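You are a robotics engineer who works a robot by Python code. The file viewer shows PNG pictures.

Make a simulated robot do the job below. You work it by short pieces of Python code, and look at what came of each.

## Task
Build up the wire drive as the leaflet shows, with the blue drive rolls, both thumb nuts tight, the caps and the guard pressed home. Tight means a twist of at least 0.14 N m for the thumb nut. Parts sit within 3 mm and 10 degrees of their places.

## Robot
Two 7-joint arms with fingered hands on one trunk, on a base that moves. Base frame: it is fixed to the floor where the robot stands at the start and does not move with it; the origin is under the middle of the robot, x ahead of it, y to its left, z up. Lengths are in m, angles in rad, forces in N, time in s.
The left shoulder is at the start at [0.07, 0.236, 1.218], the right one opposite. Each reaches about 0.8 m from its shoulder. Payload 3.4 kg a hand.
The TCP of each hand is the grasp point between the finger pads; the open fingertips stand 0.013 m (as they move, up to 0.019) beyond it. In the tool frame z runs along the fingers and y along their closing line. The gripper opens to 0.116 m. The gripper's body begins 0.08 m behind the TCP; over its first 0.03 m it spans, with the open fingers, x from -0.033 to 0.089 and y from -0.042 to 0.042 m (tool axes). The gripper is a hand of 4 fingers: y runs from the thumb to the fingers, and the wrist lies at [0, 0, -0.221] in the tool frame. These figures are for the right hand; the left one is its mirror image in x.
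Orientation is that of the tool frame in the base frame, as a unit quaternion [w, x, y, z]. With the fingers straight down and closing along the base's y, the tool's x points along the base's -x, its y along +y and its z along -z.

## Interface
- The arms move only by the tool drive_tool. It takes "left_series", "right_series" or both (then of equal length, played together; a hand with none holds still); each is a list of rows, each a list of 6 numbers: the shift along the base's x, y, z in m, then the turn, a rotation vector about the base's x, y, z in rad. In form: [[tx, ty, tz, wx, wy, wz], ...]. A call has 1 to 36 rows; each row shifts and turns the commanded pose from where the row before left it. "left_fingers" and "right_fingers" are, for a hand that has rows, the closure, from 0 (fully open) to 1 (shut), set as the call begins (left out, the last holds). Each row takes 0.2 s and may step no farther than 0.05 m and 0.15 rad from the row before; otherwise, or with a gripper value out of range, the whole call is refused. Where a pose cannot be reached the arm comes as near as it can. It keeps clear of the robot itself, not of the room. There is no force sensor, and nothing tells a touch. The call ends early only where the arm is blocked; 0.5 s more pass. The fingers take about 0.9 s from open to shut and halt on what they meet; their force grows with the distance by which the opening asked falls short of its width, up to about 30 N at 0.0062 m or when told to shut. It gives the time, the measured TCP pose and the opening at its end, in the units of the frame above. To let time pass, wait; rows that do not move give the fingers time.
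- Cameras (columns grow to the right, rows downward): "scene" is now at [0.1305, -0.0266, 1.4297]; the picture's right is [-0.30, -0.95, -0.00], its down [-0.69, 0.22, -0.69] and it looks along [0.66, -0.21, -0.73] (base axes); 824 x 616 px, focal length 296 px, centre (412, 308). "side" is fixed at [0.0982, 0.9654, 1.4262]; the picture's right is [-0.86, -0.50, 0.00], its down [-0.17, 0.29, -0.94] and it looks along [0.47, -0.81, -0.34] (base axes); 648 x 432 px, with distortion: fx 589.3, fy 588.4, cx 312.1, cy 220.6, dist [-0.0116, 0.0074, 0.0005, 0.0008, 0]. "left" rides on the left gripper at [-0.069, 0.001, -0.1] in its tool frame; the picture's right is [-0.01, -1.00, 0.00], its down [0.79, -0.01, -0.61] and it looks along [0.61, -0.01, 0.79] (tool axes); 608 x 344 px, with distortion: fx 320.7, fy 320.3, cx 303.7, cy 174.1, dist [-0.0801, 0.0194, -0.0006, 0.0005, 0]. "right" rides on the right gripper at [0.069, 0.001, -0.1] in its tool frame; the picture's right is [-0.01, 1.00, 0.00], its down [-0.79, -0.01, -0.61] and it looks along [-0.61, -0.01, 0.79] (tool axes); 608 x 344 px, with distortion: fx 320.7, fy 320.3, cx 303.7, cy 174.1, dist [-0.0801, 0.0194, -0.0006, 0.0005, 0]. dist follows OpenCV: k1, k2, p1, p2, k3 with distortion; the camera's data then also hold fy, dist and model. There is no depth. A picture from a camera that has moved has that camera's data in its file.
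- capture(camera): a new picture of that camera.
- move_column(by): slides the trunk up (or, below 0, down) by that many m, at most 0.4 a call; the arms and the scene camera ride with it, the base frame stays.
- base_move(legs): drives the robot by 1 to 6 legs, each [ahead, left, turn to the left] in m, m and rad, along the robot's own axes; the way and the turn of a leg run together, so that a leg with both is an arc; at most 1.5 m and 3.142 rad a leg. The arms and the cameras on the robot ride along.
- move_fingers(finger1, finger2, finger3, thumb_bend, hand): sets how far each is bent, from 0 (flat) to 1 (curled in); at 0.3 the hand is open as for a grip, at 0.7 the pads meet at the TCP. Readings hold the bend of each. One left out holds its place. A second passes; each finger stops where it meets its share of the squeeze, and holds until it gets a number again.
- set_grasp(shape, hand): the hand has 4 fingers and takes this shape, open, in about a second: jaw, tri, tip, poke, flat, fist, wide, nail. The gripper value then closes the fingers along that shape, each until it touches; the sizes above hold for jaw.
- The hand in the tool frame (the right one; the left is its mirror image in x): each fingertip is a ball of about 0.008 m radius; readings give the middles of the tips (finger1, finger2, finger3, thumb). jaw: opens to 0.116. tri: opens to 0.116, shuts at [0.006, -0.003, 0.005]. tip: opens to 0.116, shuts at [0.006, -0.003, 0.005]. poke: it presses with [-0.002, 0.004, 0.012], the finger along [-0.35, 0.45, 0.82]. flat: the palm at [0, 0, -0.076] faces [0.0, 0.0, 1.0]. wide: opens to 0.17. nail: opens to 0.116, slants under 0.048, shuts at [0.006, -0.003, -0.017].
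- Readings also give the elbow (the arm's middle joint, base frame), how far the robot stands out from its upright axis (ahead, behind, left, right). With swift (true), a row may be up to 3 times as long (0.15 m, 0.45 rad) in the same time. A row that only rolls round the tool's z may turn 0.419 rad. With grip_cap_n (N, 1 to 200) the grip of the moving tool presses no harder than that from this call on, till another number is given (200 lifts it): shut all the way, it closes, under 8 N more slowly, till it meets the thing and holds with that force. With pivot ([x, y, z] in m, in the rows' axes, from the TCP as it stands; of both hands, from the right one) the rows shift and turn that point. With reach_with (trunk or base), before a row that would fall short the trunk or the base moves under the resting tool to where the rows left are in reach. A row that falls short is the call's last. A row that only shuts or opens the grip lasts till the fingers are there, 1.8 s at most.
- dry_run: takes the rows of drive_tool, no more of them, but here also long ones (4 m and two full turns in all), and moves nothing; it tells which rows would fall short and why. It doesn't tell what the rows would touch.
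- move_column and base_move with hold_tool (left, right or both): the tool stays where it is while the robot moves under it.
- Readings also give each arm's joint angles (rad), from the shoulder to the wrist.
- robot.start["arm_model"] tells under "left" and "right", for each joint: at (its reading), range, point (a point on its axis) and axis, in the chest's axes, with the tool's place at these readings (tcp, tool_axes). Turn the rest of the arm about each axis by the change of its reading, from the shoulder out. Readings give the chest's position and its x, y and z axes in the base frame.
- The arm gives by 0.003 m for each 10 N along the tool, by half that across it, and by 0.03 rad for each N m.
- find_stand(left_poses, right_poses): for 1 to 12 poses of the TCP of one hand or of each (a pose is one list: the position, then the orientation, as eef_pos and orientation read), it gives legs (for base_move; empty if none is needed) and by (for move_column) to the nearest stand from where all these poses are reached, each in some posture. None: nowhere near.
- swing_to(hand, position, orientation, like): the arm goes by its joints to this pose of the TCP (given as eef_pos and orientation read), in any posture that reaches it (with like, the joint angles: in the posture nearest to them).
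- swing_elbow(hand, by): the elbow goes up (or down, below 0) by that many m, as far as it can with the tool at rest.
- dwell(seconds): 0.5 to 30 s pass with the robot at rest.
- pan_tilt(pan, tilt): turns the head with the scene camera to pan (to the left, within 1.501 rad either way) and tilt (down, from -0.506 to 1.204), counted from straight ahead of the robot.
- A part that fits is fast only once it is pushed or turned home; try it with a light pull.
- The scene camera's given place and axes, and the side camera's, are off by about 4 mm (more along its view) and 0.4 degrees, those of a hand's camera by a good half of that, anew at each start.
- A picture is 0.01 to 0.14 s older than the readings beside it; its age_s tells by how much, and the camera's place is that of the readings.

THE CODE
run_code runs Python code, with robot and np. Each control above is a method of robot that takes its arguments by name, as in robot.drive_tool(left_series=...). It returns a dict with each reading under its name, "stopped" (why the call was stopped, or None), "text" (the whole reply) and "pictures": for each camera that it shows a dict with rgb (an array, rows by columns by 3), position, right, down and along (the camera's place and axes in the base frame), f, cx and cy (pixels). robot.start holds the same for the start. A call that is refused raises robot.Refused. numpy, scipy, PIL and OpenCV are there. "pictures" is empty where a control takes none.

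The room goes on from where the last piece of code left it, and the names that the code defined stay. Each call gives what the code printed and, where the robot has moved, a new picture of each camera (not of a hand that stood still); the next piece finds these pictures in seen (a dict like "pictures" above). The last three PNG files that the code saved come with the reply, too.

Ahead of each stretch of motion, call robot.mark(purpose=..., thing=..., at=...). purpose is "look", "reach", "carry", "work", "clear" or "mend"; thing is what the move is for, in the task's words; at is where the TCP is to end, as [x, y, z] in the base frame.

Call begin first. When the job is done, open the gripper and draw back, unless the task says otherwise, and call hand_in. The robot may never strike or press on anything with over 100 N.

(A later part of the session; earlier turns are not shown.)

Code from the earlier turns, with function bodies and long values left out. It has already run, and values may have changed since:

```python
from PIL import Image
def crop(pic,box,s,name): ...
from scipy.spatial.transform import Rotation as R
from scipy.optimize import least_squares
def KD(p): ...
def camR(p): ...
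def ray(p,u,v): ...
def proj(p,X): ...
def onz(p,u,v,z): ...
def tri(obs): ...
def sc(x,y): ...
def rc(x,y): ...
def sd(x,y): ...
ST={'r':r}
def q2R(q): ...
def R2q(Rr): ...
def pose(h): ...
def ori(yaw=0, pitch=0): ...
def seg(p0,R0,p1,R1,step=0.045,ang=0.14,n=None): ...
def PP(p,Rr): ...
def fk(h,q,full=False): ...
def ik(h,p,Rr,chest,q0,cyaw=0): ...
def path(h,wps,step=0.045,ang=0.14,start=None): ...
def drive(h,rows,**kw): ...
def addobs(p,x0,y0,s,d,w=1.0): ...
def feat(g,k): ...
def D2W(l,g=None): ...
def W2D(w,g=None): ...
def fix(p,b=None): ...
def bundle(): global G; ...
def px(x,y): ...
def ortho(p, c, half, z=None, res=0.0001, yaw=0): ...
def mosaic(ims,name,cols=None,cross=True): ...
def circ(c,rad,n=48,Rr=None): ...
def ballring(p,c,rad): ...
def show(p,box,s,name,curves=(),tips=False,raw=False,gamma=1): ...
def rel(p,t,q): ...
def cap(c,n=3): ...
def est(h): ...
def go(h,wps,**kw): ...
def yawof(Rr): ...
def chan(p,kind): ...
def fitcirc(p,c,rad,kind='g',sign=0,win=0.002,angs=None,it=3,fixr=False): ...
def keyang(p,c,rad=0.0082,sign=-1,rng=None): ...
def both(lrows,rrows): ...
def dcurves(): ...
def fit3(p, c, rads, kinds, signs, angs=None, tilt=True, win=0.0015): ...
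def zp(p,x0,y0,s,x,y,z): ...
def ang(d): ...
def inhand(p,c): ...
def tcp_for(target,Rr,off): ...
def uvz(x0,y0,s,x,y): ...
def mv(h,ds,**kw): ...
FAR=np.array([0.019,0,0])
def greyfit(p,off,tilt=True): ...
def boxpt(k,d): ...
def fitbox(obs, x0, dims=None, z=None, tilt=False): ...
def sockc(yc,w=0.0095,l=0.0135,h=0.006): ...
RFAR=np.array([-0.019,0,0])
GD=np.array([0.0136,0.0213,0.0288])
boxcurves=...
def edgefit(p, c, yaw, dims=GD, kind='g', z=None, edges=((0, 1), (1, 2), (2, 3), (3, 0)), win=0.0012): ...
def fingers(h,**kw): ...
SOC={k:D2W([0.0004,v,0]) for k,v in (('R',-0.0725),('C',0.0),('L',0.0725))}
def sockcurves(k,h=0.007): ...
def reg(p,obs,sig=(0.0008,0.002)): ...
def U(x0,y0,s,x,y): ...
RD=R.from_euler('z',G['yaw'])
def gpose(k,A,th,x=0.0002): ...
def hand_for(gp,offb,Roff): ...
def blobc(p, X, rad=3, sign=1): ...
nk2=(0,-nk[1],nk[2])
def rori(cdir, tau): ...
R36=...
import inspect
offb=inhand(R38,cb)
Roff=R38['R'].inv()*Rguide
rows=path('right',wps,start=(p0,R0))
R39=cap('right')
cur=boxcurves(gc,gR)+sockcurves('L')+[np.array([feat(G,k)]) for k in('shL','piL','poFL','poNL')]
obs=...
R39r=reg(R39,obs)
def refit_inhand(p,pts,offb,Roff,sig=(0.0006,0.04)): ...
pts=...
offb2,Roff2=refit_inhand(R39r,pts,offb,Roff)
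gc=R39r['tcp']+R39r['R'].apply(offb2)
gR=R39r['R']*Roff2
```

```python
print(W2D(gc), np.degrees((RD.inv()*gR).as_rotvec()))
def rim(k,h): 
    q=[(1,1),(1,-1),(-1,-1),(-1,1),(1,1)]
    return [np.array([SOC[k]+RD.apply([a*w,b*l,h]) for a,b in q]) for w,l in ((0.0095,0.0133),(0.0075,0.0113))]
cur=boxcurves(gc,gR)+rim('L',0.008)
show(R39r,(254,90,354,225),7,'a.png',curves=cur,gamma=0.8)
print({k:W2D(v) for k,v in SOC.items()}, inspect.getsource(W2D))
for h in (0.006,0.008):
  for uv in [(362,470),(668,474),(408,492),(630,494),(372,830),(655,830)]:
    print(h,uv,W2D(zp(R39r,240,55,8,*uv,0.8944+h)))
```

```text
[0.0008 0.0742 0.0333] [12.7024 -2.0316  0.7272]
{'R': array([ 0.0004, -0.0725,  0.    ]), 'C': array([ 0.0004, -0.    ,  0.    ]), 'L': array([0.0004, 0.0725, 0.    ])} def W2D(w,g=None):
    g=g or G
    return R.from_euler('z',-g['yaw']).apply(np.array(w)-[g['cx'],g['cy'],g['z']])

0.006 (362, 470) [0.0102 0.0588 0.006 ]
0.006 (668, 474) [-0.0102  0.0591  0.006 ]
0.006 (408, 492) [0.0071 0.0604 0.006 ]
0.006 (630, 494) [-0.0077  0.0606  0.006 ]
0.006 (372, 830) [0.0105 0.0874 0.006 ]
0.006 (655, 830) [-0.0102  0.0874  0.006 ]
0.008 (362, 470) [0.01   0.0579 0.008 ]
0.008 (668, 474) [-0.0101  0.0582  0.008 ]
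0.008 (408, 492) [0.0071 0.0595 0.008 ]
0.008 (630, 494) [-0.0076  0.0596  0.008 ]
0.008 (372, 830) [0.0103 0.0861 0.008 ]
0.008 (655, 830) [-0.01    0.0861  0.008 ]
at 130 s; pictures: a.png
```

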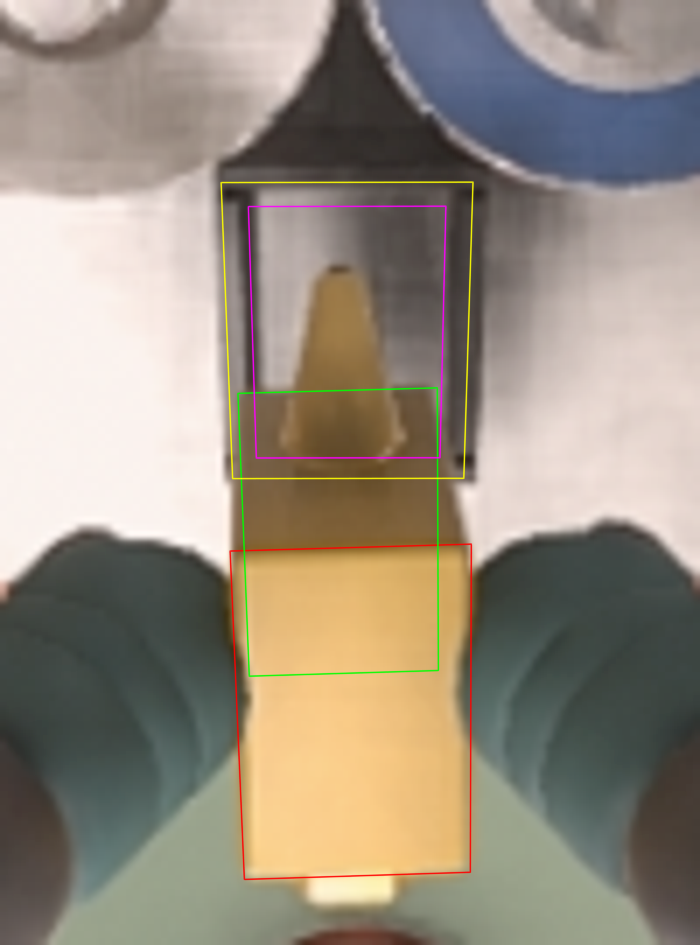

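```python
offb,Roff=offb2,Roff2
HP=lambda A,th:hand_for(gpose('L',A,th,x=0.0000),offb,Roff)
wps=[(*HP((-9.2,16),13),0.009),(*HP((-9.2,9),13),0.004),(*HP((-9.5,4.8),13),0.0025),(*HP((-11.3,4.2),12),0.002)]
rows=path('right',wps,step=0.002,ang=0.045,start=(R39r['tcp'],R39r['R'])); print(len(rows))
r=drive('right',rows)
R40=cap('right')
gc=R40['tcp']+R40['R'].apply(offb); gR=R40['R']*Roff
cur=boxcurves(gc,gR)+[np.array([feat(G,k)]) for k in('shL','piL','poFL','poNL')]
show(R40,(184,10,424,250),4,'a.png',curves=cur,gamma=0.8)
```

```text
7
right stopped None t 131.7 pos [ 0.6099 -0.1429  0.9323] rot [-0.38  3.68 88.84] w 0.0882 q [1.47, 0.726, -1.737, 2.361, -1.752, 1.504, 1.676]
at 132 s; pictures: scene, right, side, a.png
```

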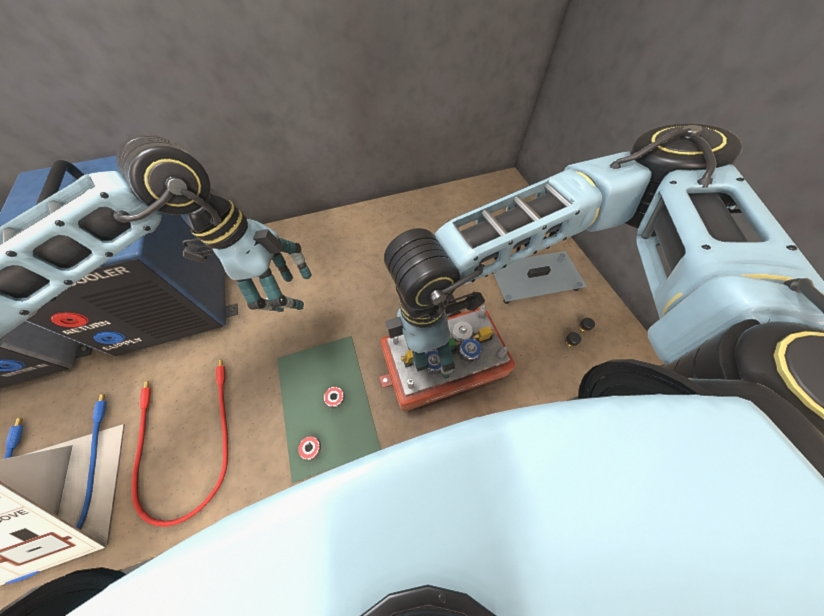

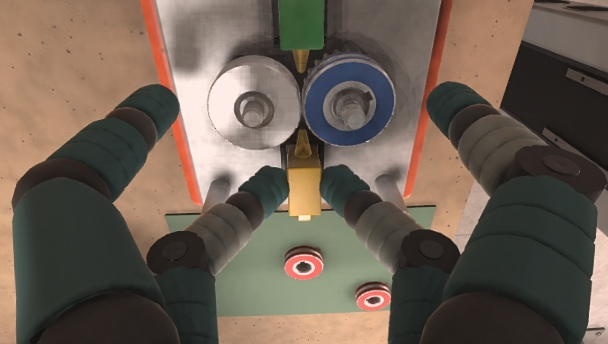

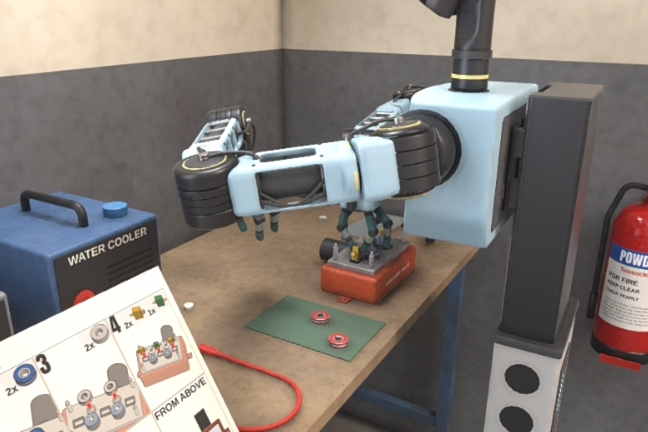

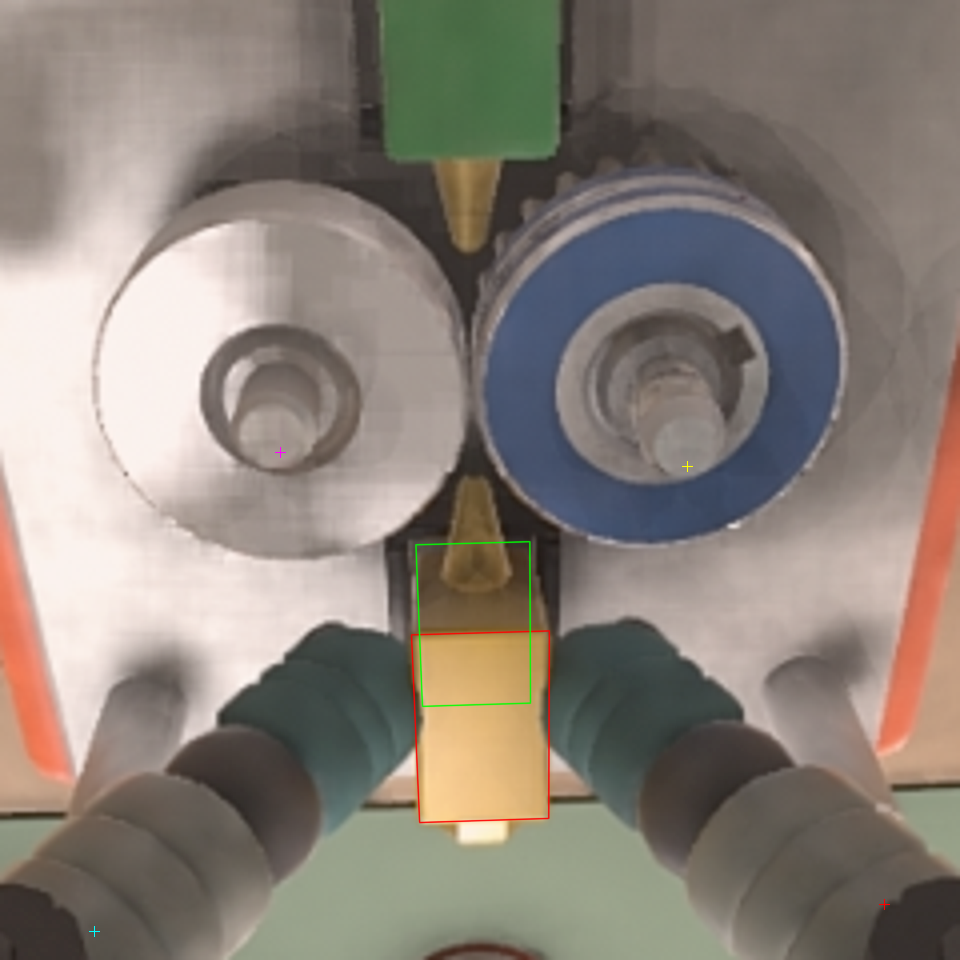

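```python
obs=[(feat(G,'piL'),uvz(184,10,4,275,436)),(feat(G,'shL'),uvz(184,10,4,688,443))]
R40r=reg(R40,obs)
gc=R40r['tcp']+R40r['R'].apply(offb); gR=R40r['R']*Roff
A=gc+gR.apply(boxpt((0,-1,0),GD)); print((W2D(A)-[0,0.0725,0])*1000, np.degrees((RD.inv()*gR).as_rotvec()))
pz=lambda k:np.r_[feat(G,k)[:2],0.9145]
cur=boxcurves(gc,gR)+[circ(pz('piL'),0.0184),circ(pz('shL'),0.0184)]+[np.array([SOC['L']+RD.apply([a*0.0101-0.0004,b*0.014,0.007]) for a,b in [(1,1),(1,-1),(-1,-1),(-1,1),(1,1)]])]
show(R40r,(224,70,384,230),6,'a.png',curves=cur,gamma=0.7)
```

```text
reg [-0.1464  1.9665 -0.1629] [ 0.0199  0.032  -0.0495] [ 0.2 -0.6 -0.1  1.1]
[  0.3936 -10.7288   5.0514] [11.8177  0.0558 -0.1253]
at 132 s; pictures: a.png
```

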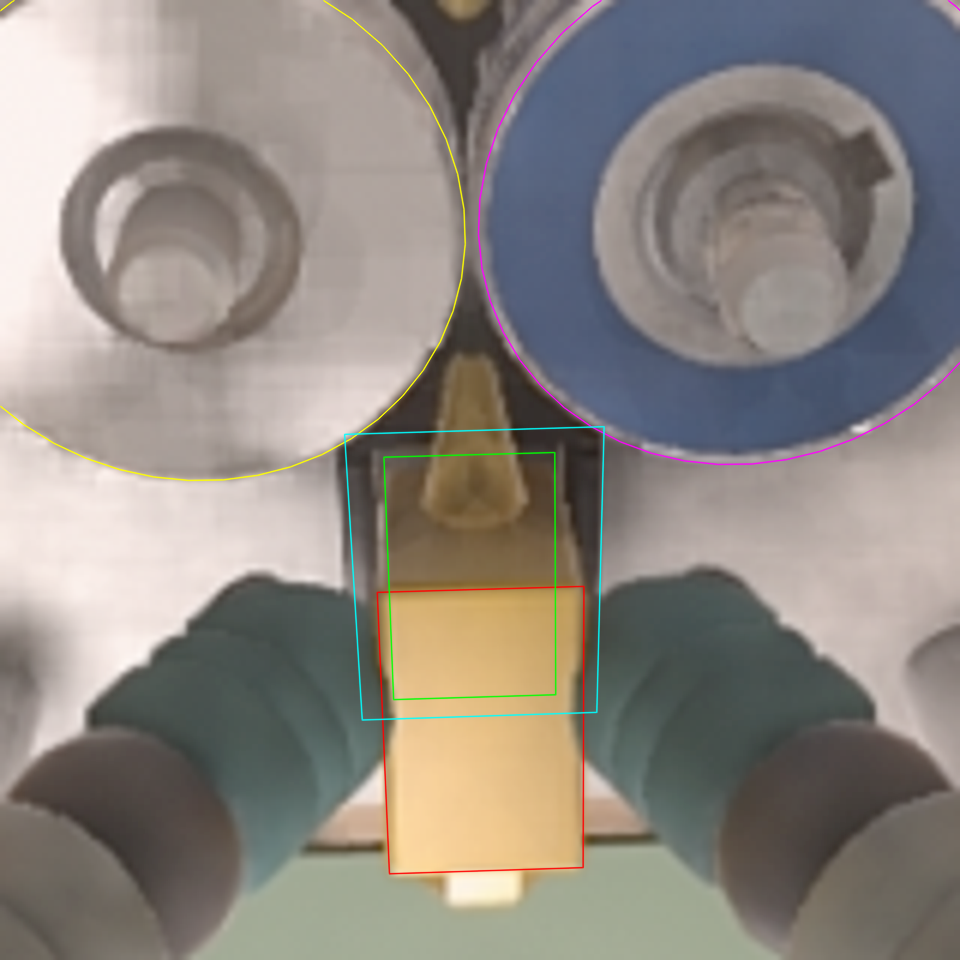

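```python
HP=lambda A,th:hand_for(gpose('L',A,th,x=0.0003),offb,Roff)
wps=[HP((-11.4,4.2),11.5),HP((-11.3,3.5),7),HP((-11.1,3.0),2.5),HP((-10.8,2.0),0),HP((-10.7,-0.6),0)]
rows=path('right',wps,step=0.002,ang=0.045,start=(R40r['tcp'],R40r['R'])); print(len(rows))
r=drive('right',rows)
R41=cap('right')
gc=R41['tcp']+R41['R'].apply(offb); gR=R41['R']*Roff
cur=boxcurves(gc,gR)+[np.array([feat(G,k)]) for k in('shL','piL')]
show(R41,(184,10,424,250),4,'a.png',curves=cur,gamma=0.8)
```

```text
8
right stopped None t 133.8 pos [ 0.6083 -0.1366  0.9297] rot [-9.66 12.97 88.25] w 0.0882 q [1.485, 0.501, -1.77, 2.232, -1.695, 1.67, 1.78]
at 134 s; pictures: scene, right, side, a.png
```

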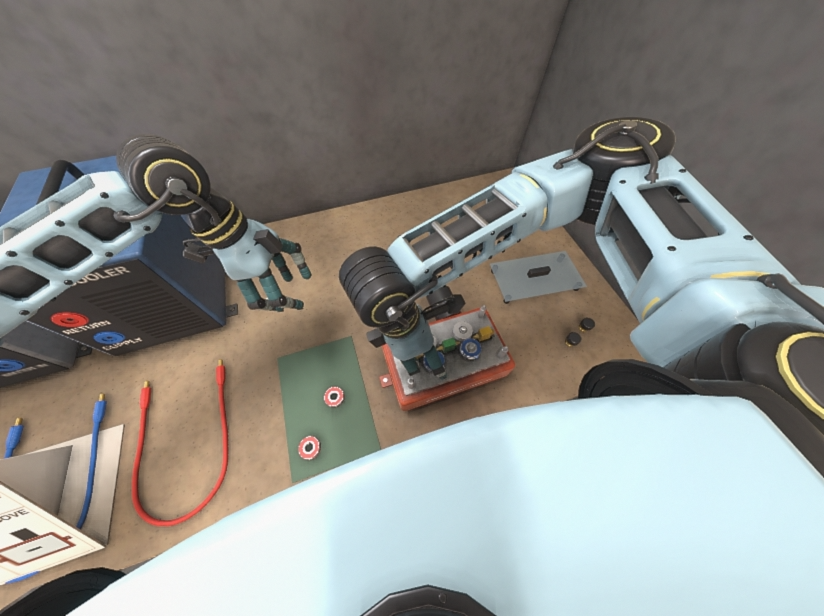

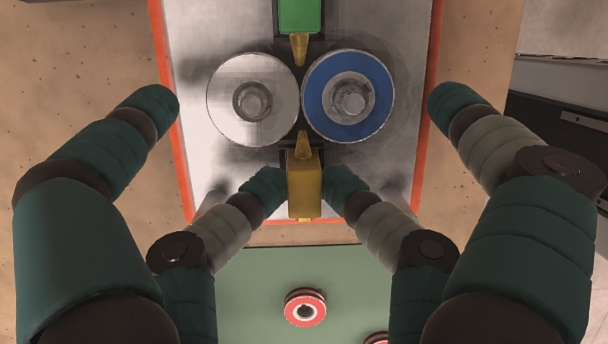

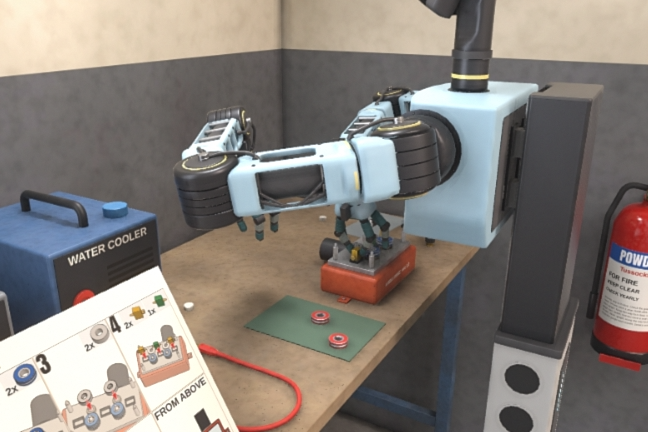

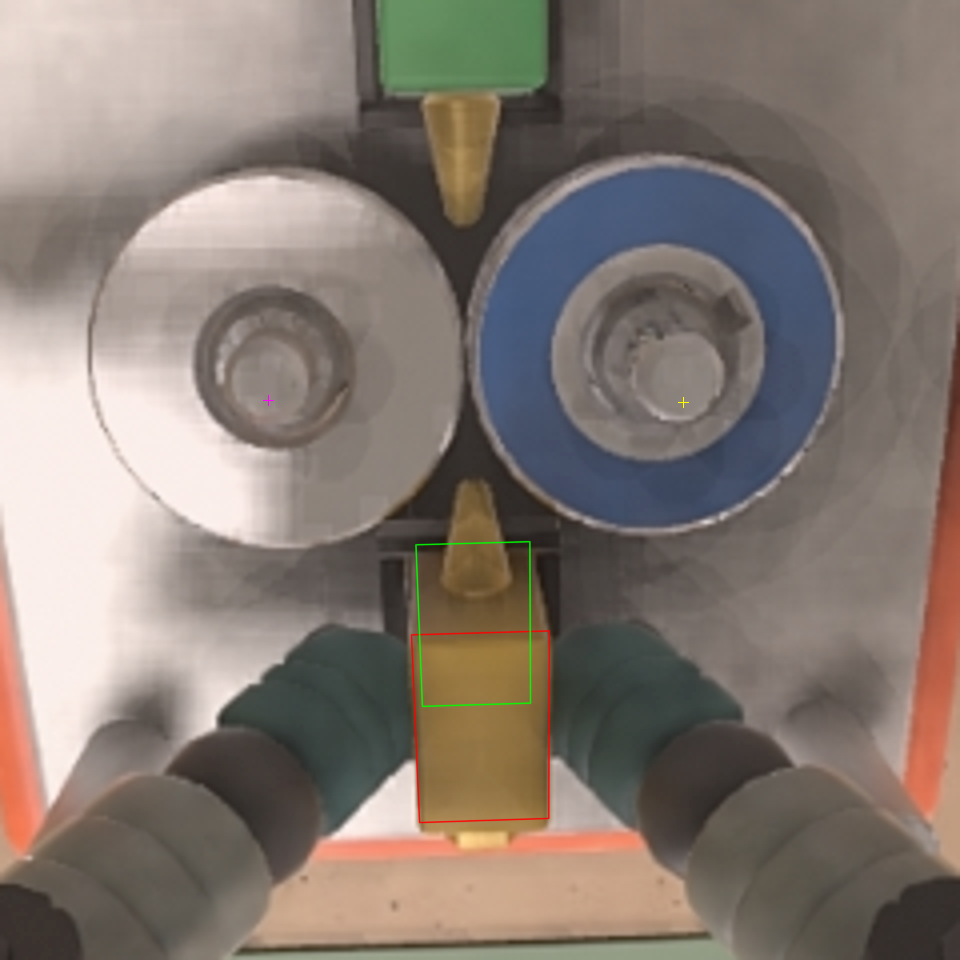

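```python
p0,R0=est('right')
robot.mark(purpose='clear',thing='yellow guide (left)',at=list(map(float,p0+[0,0,0.045])))
r=fingers('right',finger2=0.6,finger3=0.6)
r=mv('right',[[0,0,0.008],[0,0,0.015],[0,0,0.022]])
R42=cap('right')
S42=cap('scene'); SD42=cap('side')
gc,gR=gpose('L',(-10.65,0),0,x=0.0002)
cur=boxcurves(gc,gR)+[np.array([feat(G,k)]) for k in('shL','piL','poFL','poNL')]
show(R42,(194,0,414,220),4.5,'a.png',curves=cur,gamma=0.8)
print(ST['r']['left_fingertips'],ST['r']['left_bend'],ST['r']['left_eef_pos'],ST['r']['left_joint angles'])
```

```text
right t 134.8 None bend [0.4, 0.61, 0.61, 0.4] [[0.0189, 0.0515, 0.0058], [-0.0182, 0.0222, 0.0056], [-0.0193, -0.0221, 0.0049], [0.0198, -0.0523, 0.005]] [0.6108, -0.1371, 0.9286]
right stopped None t 135.9 pos [ 0.608  -0.1367  0.974 ] rot [-9.67 12.98 88.17] w 0.0882 q [1.553, 0.513, -1.67, 2.267, -1.569, 1.737, 1.791]
[[-0.0187, 0.03, 0.0058], [0.0192, 0.0301, 0.0052], [0.0192, -0.0304, 0.0055], [-0.0196, -0.0305, 0.0042]] [0.55, 0.55, 0.55, 0.55] [0.7582, 0.0413, 1.0018] [1.379, 0.688, -1.356, 1.81, -1.497, 1.52, 0.726]
at 136 s; pictures: scene, right, side, a.png
```

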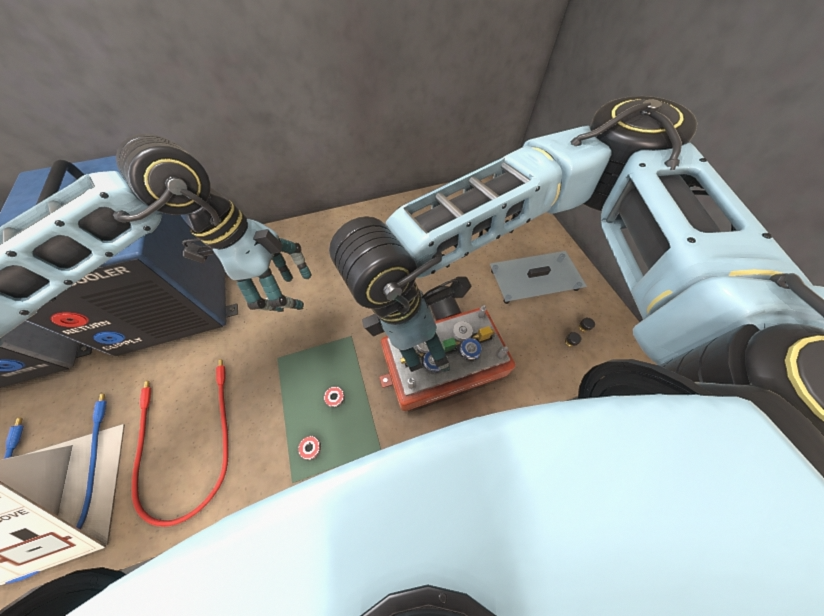

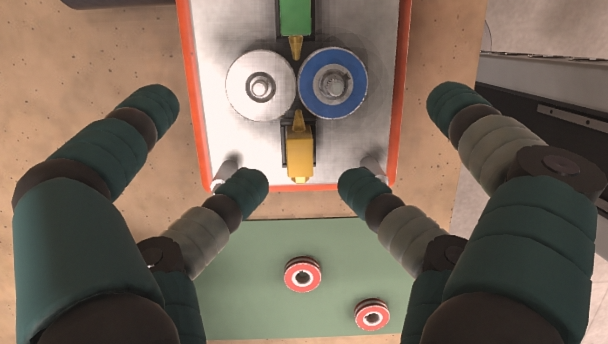

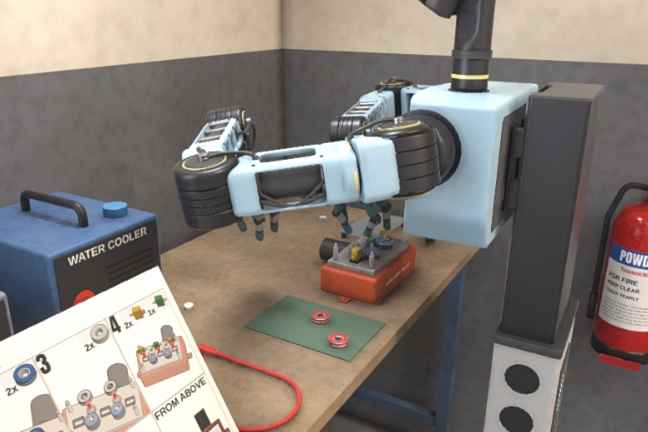

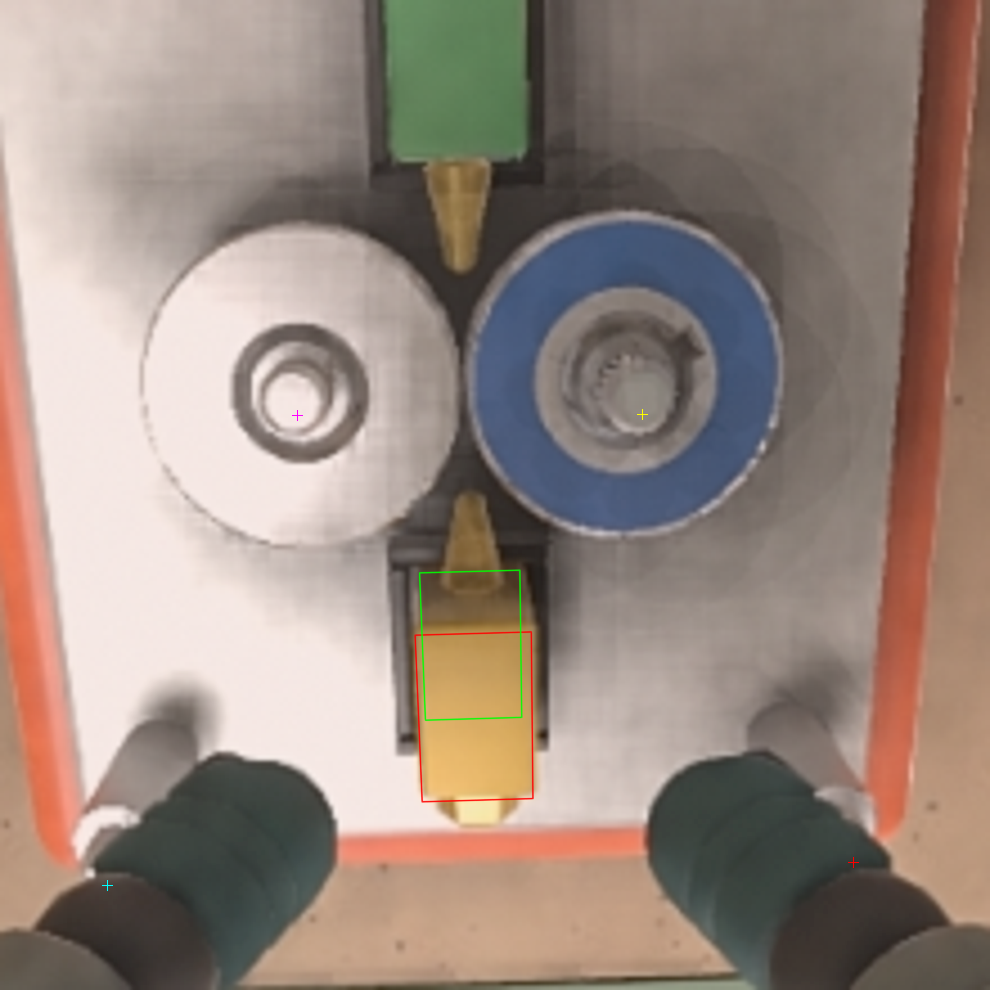

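```python
obs=[(feat(G,'piL'),uvz(194,0,4.5,292,398)),(feat(G,'shL'),uvz(194,0,4.5,644,400))]
R42r=reg(R42,obs)
for dz in (0,0.001,0.002,0.003):
    c,yw,dd,res,n=edgefit(R42r,gc+[0,0.001,dz],np.degrees(G['yaw']),win=0.0012)
    print(dz,W2D(c)*1000,yw,dd,res)
L42=cap('left')
Image.fromarray(L42['rgb']).resize((1216,688),Image.BICUBIC).save('b.png')
a=show(R36,(365,150,425,210),8,None)
b=show(SD42,(169,286,209,326),12,None)
c_=show(SD42,(302,197,342,237),12,None)
Image.fromarray(np.hstack([a,b,c_])).save('a.png')
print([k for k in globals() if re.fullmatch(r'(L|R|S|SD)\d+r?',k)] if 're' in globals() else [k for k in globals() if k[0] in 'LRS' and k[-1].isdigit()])
```

```text
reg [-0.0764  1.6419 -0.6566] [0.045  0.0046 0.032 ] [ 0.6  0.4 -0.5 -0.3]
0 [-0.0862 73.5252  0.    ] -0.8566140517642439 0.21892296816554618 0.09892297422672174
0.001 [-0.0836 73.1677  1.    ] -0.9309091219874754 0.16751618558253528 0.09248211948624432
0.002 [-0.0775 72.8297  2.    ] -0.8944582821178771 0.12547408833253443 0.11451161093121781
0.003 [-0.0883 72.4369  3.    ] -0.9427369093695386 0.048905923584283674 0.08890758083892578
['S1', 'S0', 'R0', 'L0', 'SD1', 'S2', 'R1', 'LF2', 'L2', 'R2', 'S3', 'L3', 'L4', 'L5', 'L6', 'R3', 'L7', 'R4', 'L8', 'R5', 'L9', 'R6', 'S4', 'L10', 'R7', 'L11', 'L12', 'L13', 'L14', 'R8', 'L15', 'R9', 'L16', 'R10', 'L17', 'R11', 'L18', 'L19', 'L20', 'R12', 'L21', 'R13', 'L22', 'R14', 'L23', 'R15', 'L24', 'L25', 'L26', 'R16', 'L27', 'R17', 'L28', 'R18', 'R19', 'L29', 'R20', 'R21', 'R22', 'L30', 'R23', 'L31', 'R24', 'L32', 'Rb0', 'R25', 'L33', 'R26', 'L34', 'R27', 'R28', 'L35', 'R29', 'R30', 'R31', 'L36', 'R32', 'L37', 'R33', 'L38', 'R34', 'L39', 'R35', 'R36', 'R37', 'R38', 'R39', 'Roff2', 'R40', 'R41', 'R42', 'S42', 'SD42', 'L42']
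at 136 s; pictures: b.png, a.png
```

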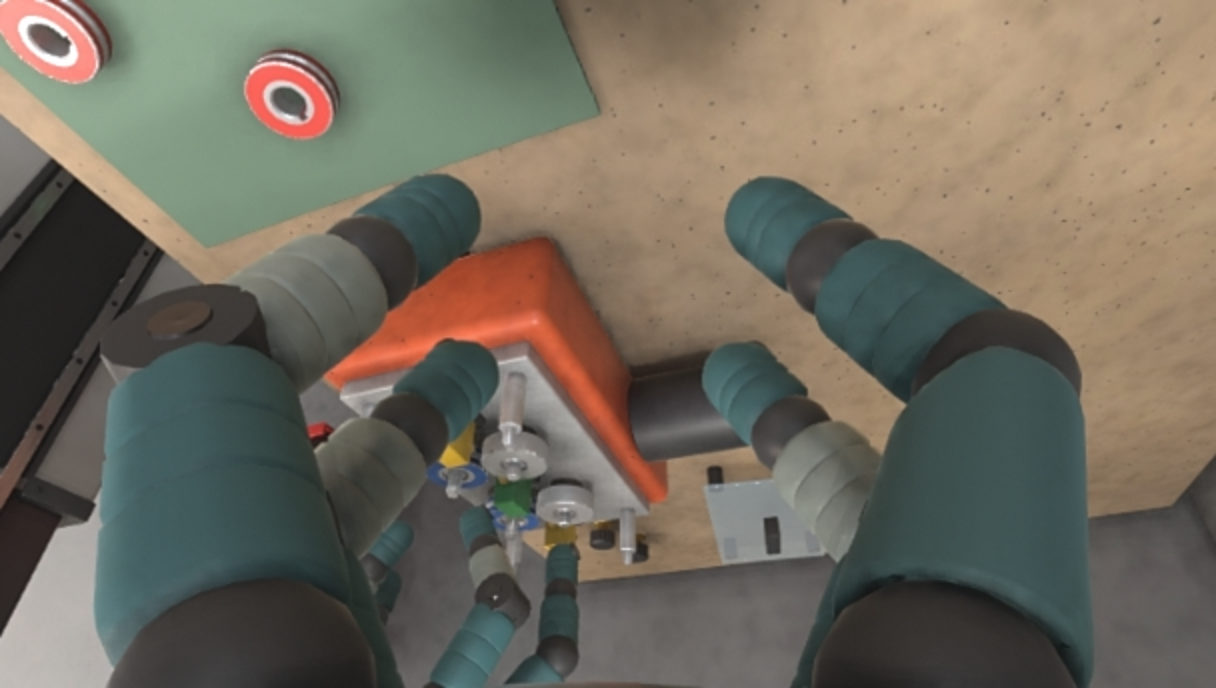

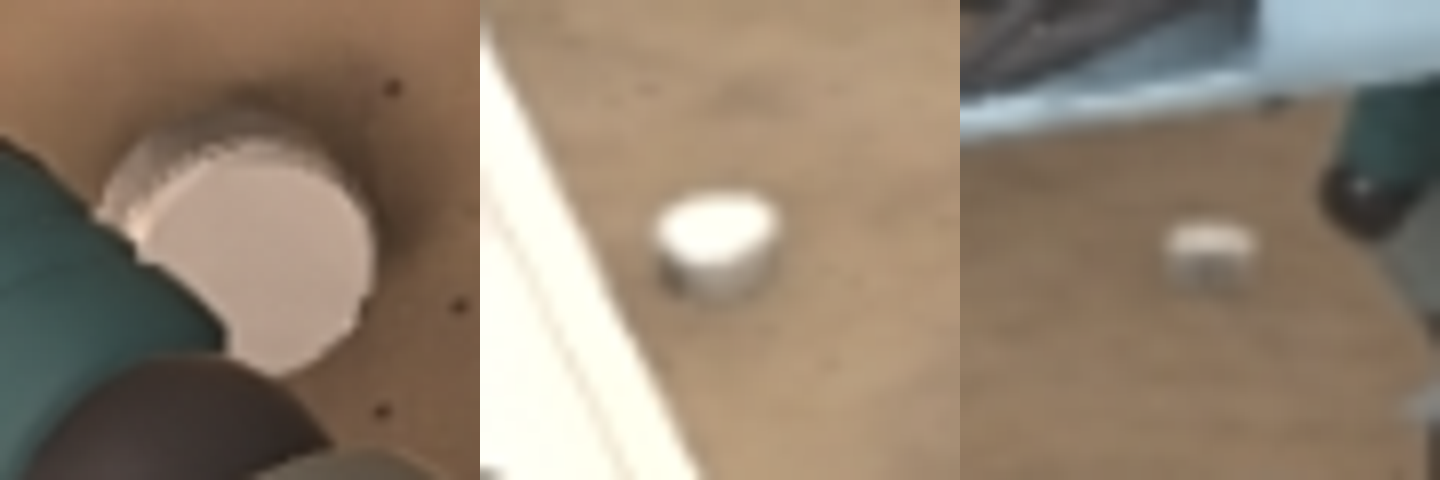

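```python
cur=boxcurves(gc,gR)+[np.array([feat(G,k)]) for k in('shL','piL','poFL','poFR','piR')]
show(L42,(200,170,340,295),8,'a.png',curves=cur,gamma=0.8)
show(L42,(200,170,340,295),8,'b.png',gamma=0.8)
```

```text
at 136 s; pictures: a.png, b.png
```

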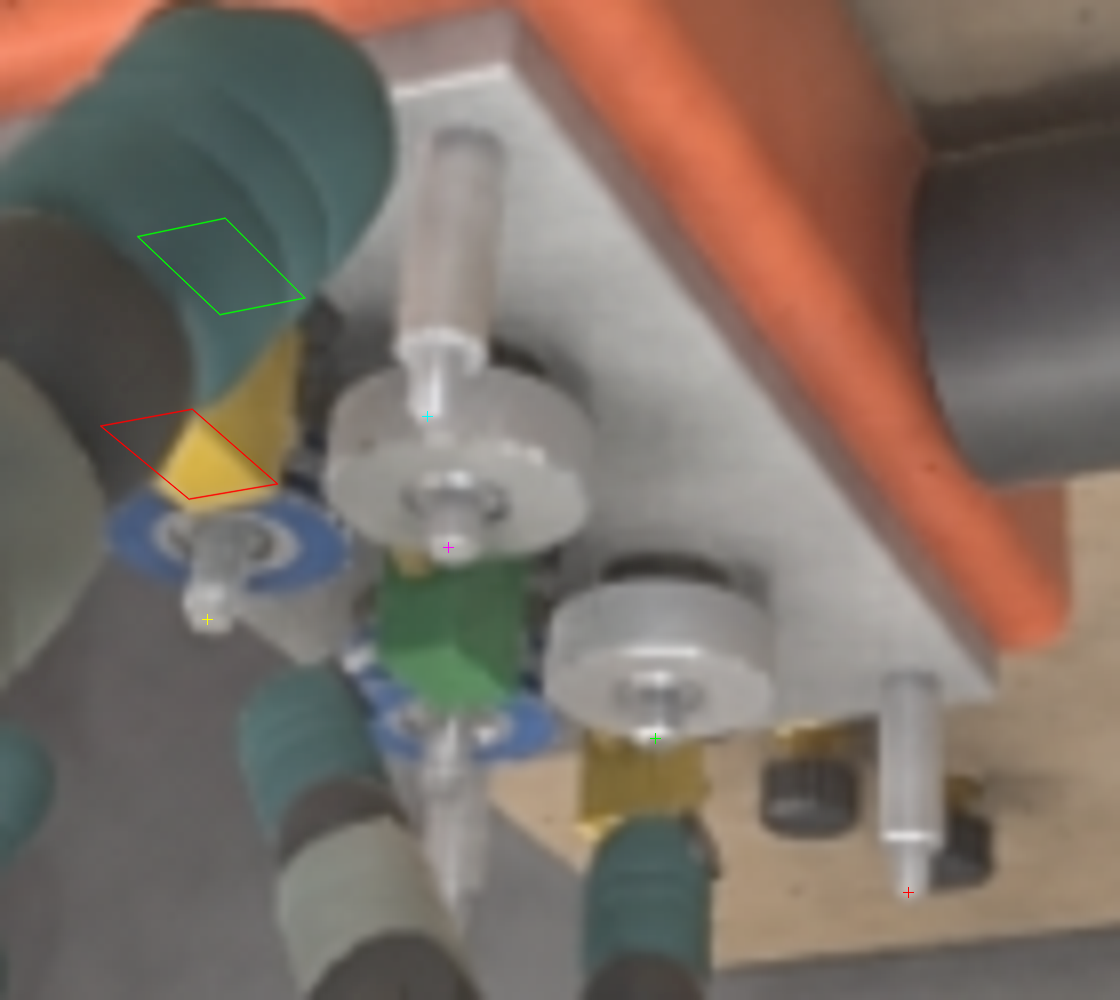

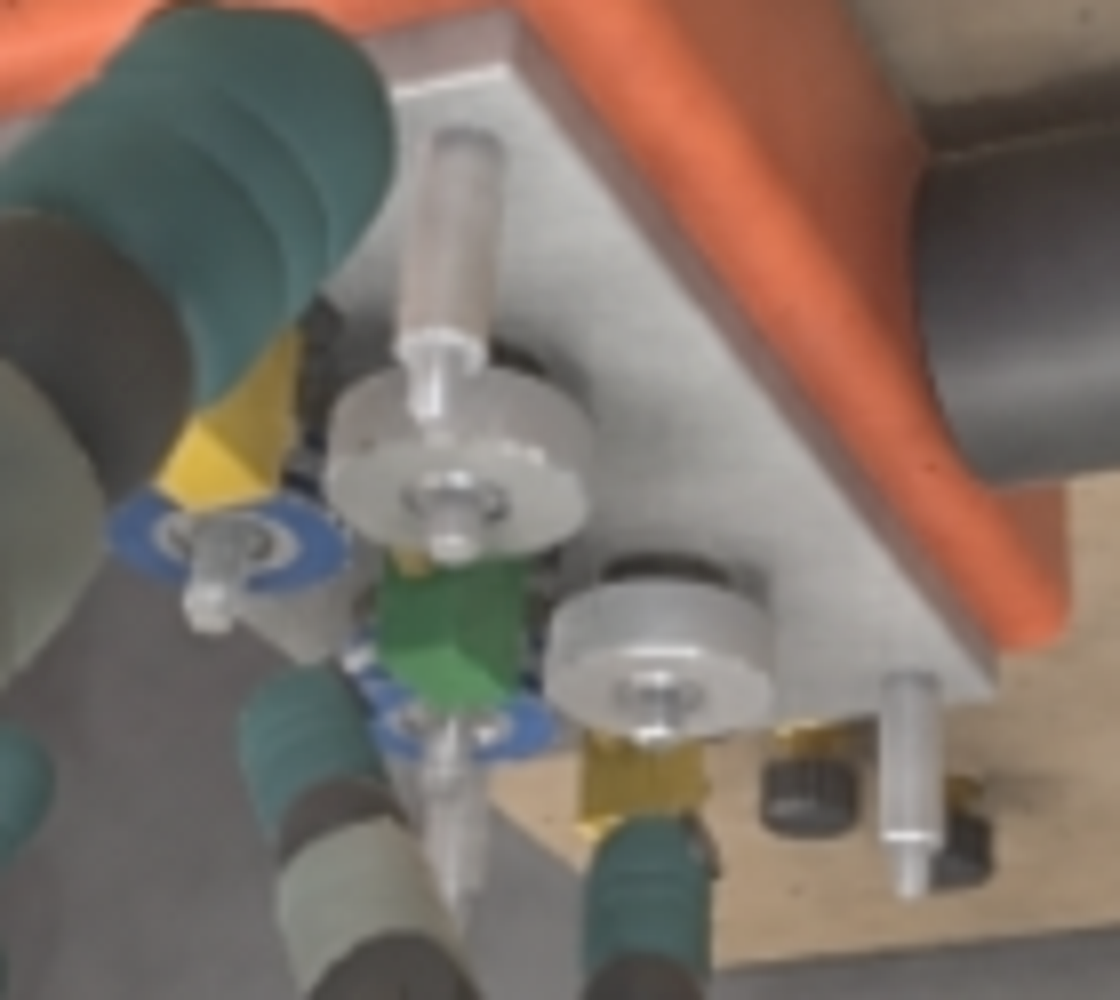

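```python
obs=[(feat(G,'piL'),uvz(200,170,8,452,546)),(feat(G,'shL'),uvz(200,170,8,209,617)),(feat(G,'poFL'),uvz(200,170,8,427,414)),(feat(G,'poFR'),uvz(200,170,8,910,892)),(feat(G,'piR'),uvz(200,170,8,656,737))]
L42r=reg(L42,obs)
def zfit(p,pts,k):
    def f(x):
        c=SOC[k]+RD.apply([-0.0004+x[1],x[2],x[0]])
        return np.r_[np.concatenate([proj(fix(p),c+RD.apply(boxpt(kk,GD)))[0]-uv for kk,uv in pts])/0.3,x[1:]/0.0004]
    s=least_squares(f,np.zeros(3),x_scale=0.001); return s.x*1000,np.round(s.fun,1)
U_=lambda a,b:uvz(200,170,8,a,b)
print(zfit(L42r,[((1,1,1),U_(193,424)),((1,-1,1),U_(275,492)),((-1,-1,1),U_(190,511))],'L'))
print(zfit(L42r,[((1,1,1),U_(450,647)),((1,-1,1),U_(513,692)),((-1,-1,1),U_(442,712)),((-1,1,1),U_(383,663))],'C'))
print(zfit(L42r,[((-1,1,1),U_(580,823))],'R'))
```

```text
reg [-0.0552 -0.0752  0.1429] [ 0.0045  0.0235 -0.0127] [-0.3 -0.1 -0.1  0.2  0.3  0.1 -0.  -0.1  0.1 -0. ]
(array([ 1.8472,  0.1405, -0.1466]), array([-0.6, -1.2,  0.9,  1.4, -0.7, -0.2,  0.4, -0.4]))
(array([ 1.4   ,  0.2728, -0.2812]), array([ 2.2, -0.7,  2.3,  3.3, -1.2, -0.4, -4. , -2.3,  0.7, -0.7]))
(array([ 1.4155,  0.3299, -0.161 ]), array([-0.9, -0.1,  0.8, -0.4]))
at 136 s; pictures: none, as the robot has not moved
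```

```python
print('left cap side', zp(SD42,169,286,12,718-480,228,0.831))
print('right cap side', zp(SD42,302,197,12,1211-960,238,0.831))
for uv in [(224,324),(233,310),(80,357)]: print('cooler',onz(fix(S42),*uv,0.822))
top=[(147,235),(180,180),(230,146),(290,146),(340,178),(372,230),(372,290),(345,340),(300,370)]
P=np.array([zp(R36,365,150,8,a,b,0.831) for a,b in top])
def cfit(P):
    s=least_squares(lambda x:np.hypot(P[:,0]-x[0],P[:,1]-x[1])-x[2],[*P[:,:2].mean(0),0.01],x_scale=0.001); return s.x
ct=cfit(P); print(ct)
cur=[circ(np.r_[ct[:2],0.831],ct[2]),circ(np.r_[ct[:2],0.822],ct[2])]
a=show(R36,(365,150,425,210),10,'a.png',curves=cur,gamma=0.8)
for nm in ['S0','S1','S2','S3','S4']:
    p=globals()[nm]; print(nm,p['position'],proj(fix(p),np.array([0.88,0.134,0.831])))
```

```text
left cap side [0.8764 0.1363 0.831 ]
right cap side [ 0.9024 -0.4927  0.831 ]
cooler [0.8537 0.2391 0.822 ]
cooler [0.8843 0.2182 0.822 ]
cooler [0.8739 0.5275 0.822 ]
[ 0.906  -0.4962  0.0101]
S0 [ 0.1305 -0.0266  1.4297] [[288.5049 283.182 ]]
Traceback (most recent call last):
  File "code92", line 12, in <module>
    p=globals()[nm]; print(nm,p['position'],proj(fix(p),np.array([0.88,0.134,0.831])))
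                                                 ~~~^^^
  File "code13", line 35, in fix
    b=BI[p['cam']] if b is None else b
         ~^^^^^^^
KeyError: 'cam'
at 136 s; pictures: a.png
```

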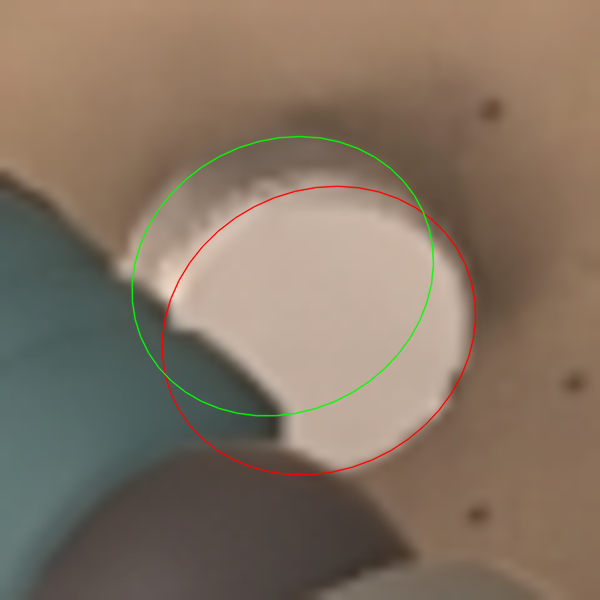

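```python
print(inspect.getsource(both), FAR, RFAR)
CR=np.array([0.906,-0.496,0.822]); CL=np.array([0.8795,0.134,0.822])
RcR=rori(-20,15); RcL=ori(-5,15)
hR=CR+[0,0,0.045]-RcR.apply([-0.019,0,0.005]); hL=CL+[0,0,0.045]-RcL.apply([0.019,0,0.005])
def smooth(h,pts,R1,n,start=None,fr=(0,1)):
    # a flowing path through the points in n rows, turning on the way
    from scipy.interpolate import CubicSpline
    p0,R0=start if start else est(h)
    P=np.array([p0]+[np.array(p,float) for p in pts]); d=np.r_[0,np.cumsum(np.linalg.norm(np.diff(P,axis=0),axis=1))]
    cs=CubicSpline(d/d[-1],P,bc_type='natural'); u=np.linspace(0,1,n+1); s=0.55*u+0.45*(1-np.cos(np.pi*u))/2
    Q=cs(s); rv=(R1*R0.inv()).as_rotvec(); a=np.clip((s-fr[0])/(fr[1]-fr[0]),0,1)
    rows=[list(map(float,np.r_[Q[i+1]-Q[i],rv*(a[i+1]-a[i])])) for i in range(n)]
    print(h,'max step',max(np.linalg.norm(r[:3]) for r in rows),max(np.linalg.norm(r[3:]) for r in rows))
    return rows,Q
rR,QR=smooth('right',[(0.70,-0.245,0.99),(0.85,-0.43,0.95),hR],RcR,14)
rL,QL=smooth('left',[(0.85,0.105,0.95),hL],RcL,14)
print(QR,QL)
print(robot.dry_run(right_series=rR,left_series=rL)['text'][:900])
```

```text
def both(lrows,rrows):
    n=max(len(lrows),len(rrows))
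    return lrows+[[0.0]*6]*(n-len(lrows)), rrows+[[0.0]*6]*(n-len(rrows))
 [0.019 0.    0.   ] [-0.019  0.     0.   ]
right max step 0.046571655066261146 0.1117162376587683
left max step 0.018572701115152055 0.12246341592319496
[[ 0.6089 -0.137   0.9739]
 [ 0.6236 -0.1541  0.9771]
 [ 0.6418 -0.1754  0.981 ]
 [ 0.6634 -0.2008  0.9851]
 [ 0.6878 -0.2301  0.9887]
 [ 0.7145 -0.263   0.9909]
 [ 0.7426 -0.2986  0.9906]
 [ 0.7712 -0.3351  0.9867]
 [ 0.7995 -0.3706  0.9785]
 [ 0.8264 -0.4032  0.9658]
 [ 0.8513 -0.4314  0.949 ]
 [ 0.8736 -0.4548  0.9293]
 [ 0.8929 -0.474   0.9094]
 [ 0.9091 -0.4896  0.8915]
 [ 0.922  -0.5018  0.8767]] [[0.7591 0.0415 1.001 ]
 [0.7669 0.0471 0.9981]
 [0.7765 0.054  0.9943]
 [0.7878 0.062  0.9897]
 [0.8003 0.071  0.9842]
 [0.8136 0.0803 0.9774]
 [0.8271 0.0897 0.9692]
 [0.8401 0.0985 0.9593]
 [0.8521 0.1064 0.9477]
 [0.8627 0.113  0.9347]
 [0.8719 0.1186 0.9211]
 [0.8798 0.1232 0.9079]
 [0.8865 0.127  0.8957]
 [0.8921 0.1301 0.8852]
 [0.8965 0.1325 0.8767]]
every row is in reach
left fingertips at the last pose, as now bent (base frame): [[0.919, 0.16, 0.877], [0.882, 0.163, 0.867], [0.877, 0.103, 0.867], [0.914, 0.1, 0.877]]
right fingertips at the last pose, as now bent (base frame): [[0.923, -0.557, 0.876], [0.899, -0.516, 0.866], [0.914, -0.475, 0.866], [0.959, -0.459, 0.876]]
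at 136 s; pictures: scene, side
```

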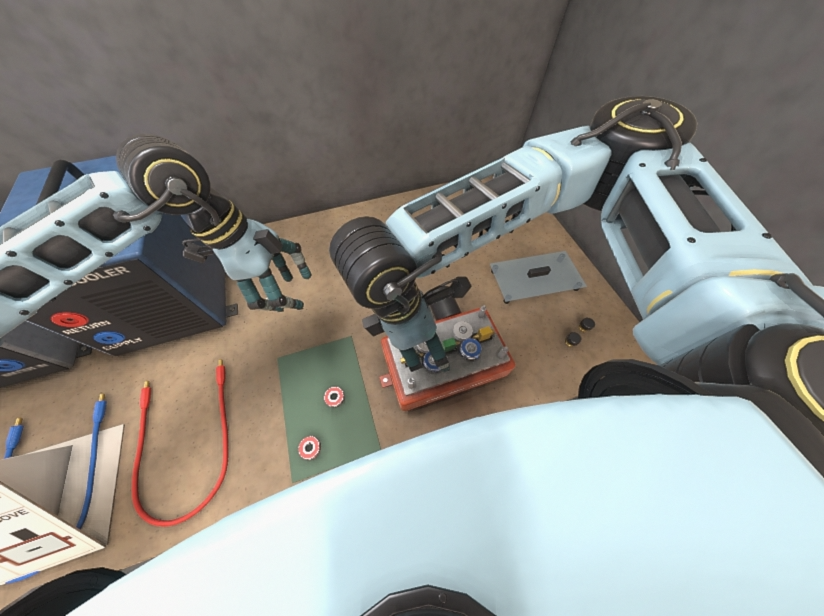

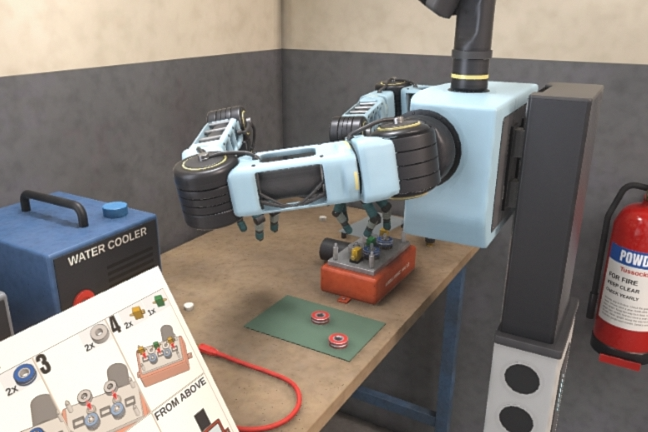

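```python
def drive2(l,r_,**kw):
    r=robot.drive_tool(left_series=l,right_series=r_,**kw); ST['r']=r
    for h in('left','right'):
        p,Rr=pose(h); print(h,'stopped',r['stopped'],'t',r['time'],'pos',p,'w',r[h+'_width'],'q',r[h+'_joint angles'],'tips',r[h+'_fingertips'])
    return r
robot.mark(purpose='reach',thing='white caps',at=list(map(float,hR-[0,0,0.0375])))
r=drive2(rL,rR,left_fingers=0.72,right_fingers=0.72)
R43=cap('right'); L43=cap('left')
for p,c,nm in((R43,CR,'a.png'),(L43,CL,'b.png')):
    show(p,(234,95,374,215),7,nm,curves=[circ(c+[0,0,0.0095],0.0103),circ(c,0.0108)],tips=True,gamma=0.9)
```

```text
left stopped None t 140.2 pos [0.8978 0.1318 0.8745] w 0.0327 q [1.297, 0.635, -1.587, 1.449, -1.962, 1.18, -0.768] tips [[-0.0194, 0.0237, 0.004], [0.0197, 0.0234, 0.004], [0.0187, -0.0243, 0.0053], [-0.019, -0.0247, 0.0054]]
right stopped None t 140.2 pos [ 0.9235 -0.4998  0.8759] w 0.0329 q [1.386, 0.92, -1.721, 1.004, -1.641, 1.023, -1.079] tips [[0.0185, 0.0252, 0.0049], [-0.0194, 0.0243, 0.0048], [-0.0192, -0.0248, 0.004], [0.019, -0.0238, 0.0047]]
at 140 s; pictures: scene, right, left, side, a.png, b.png
```

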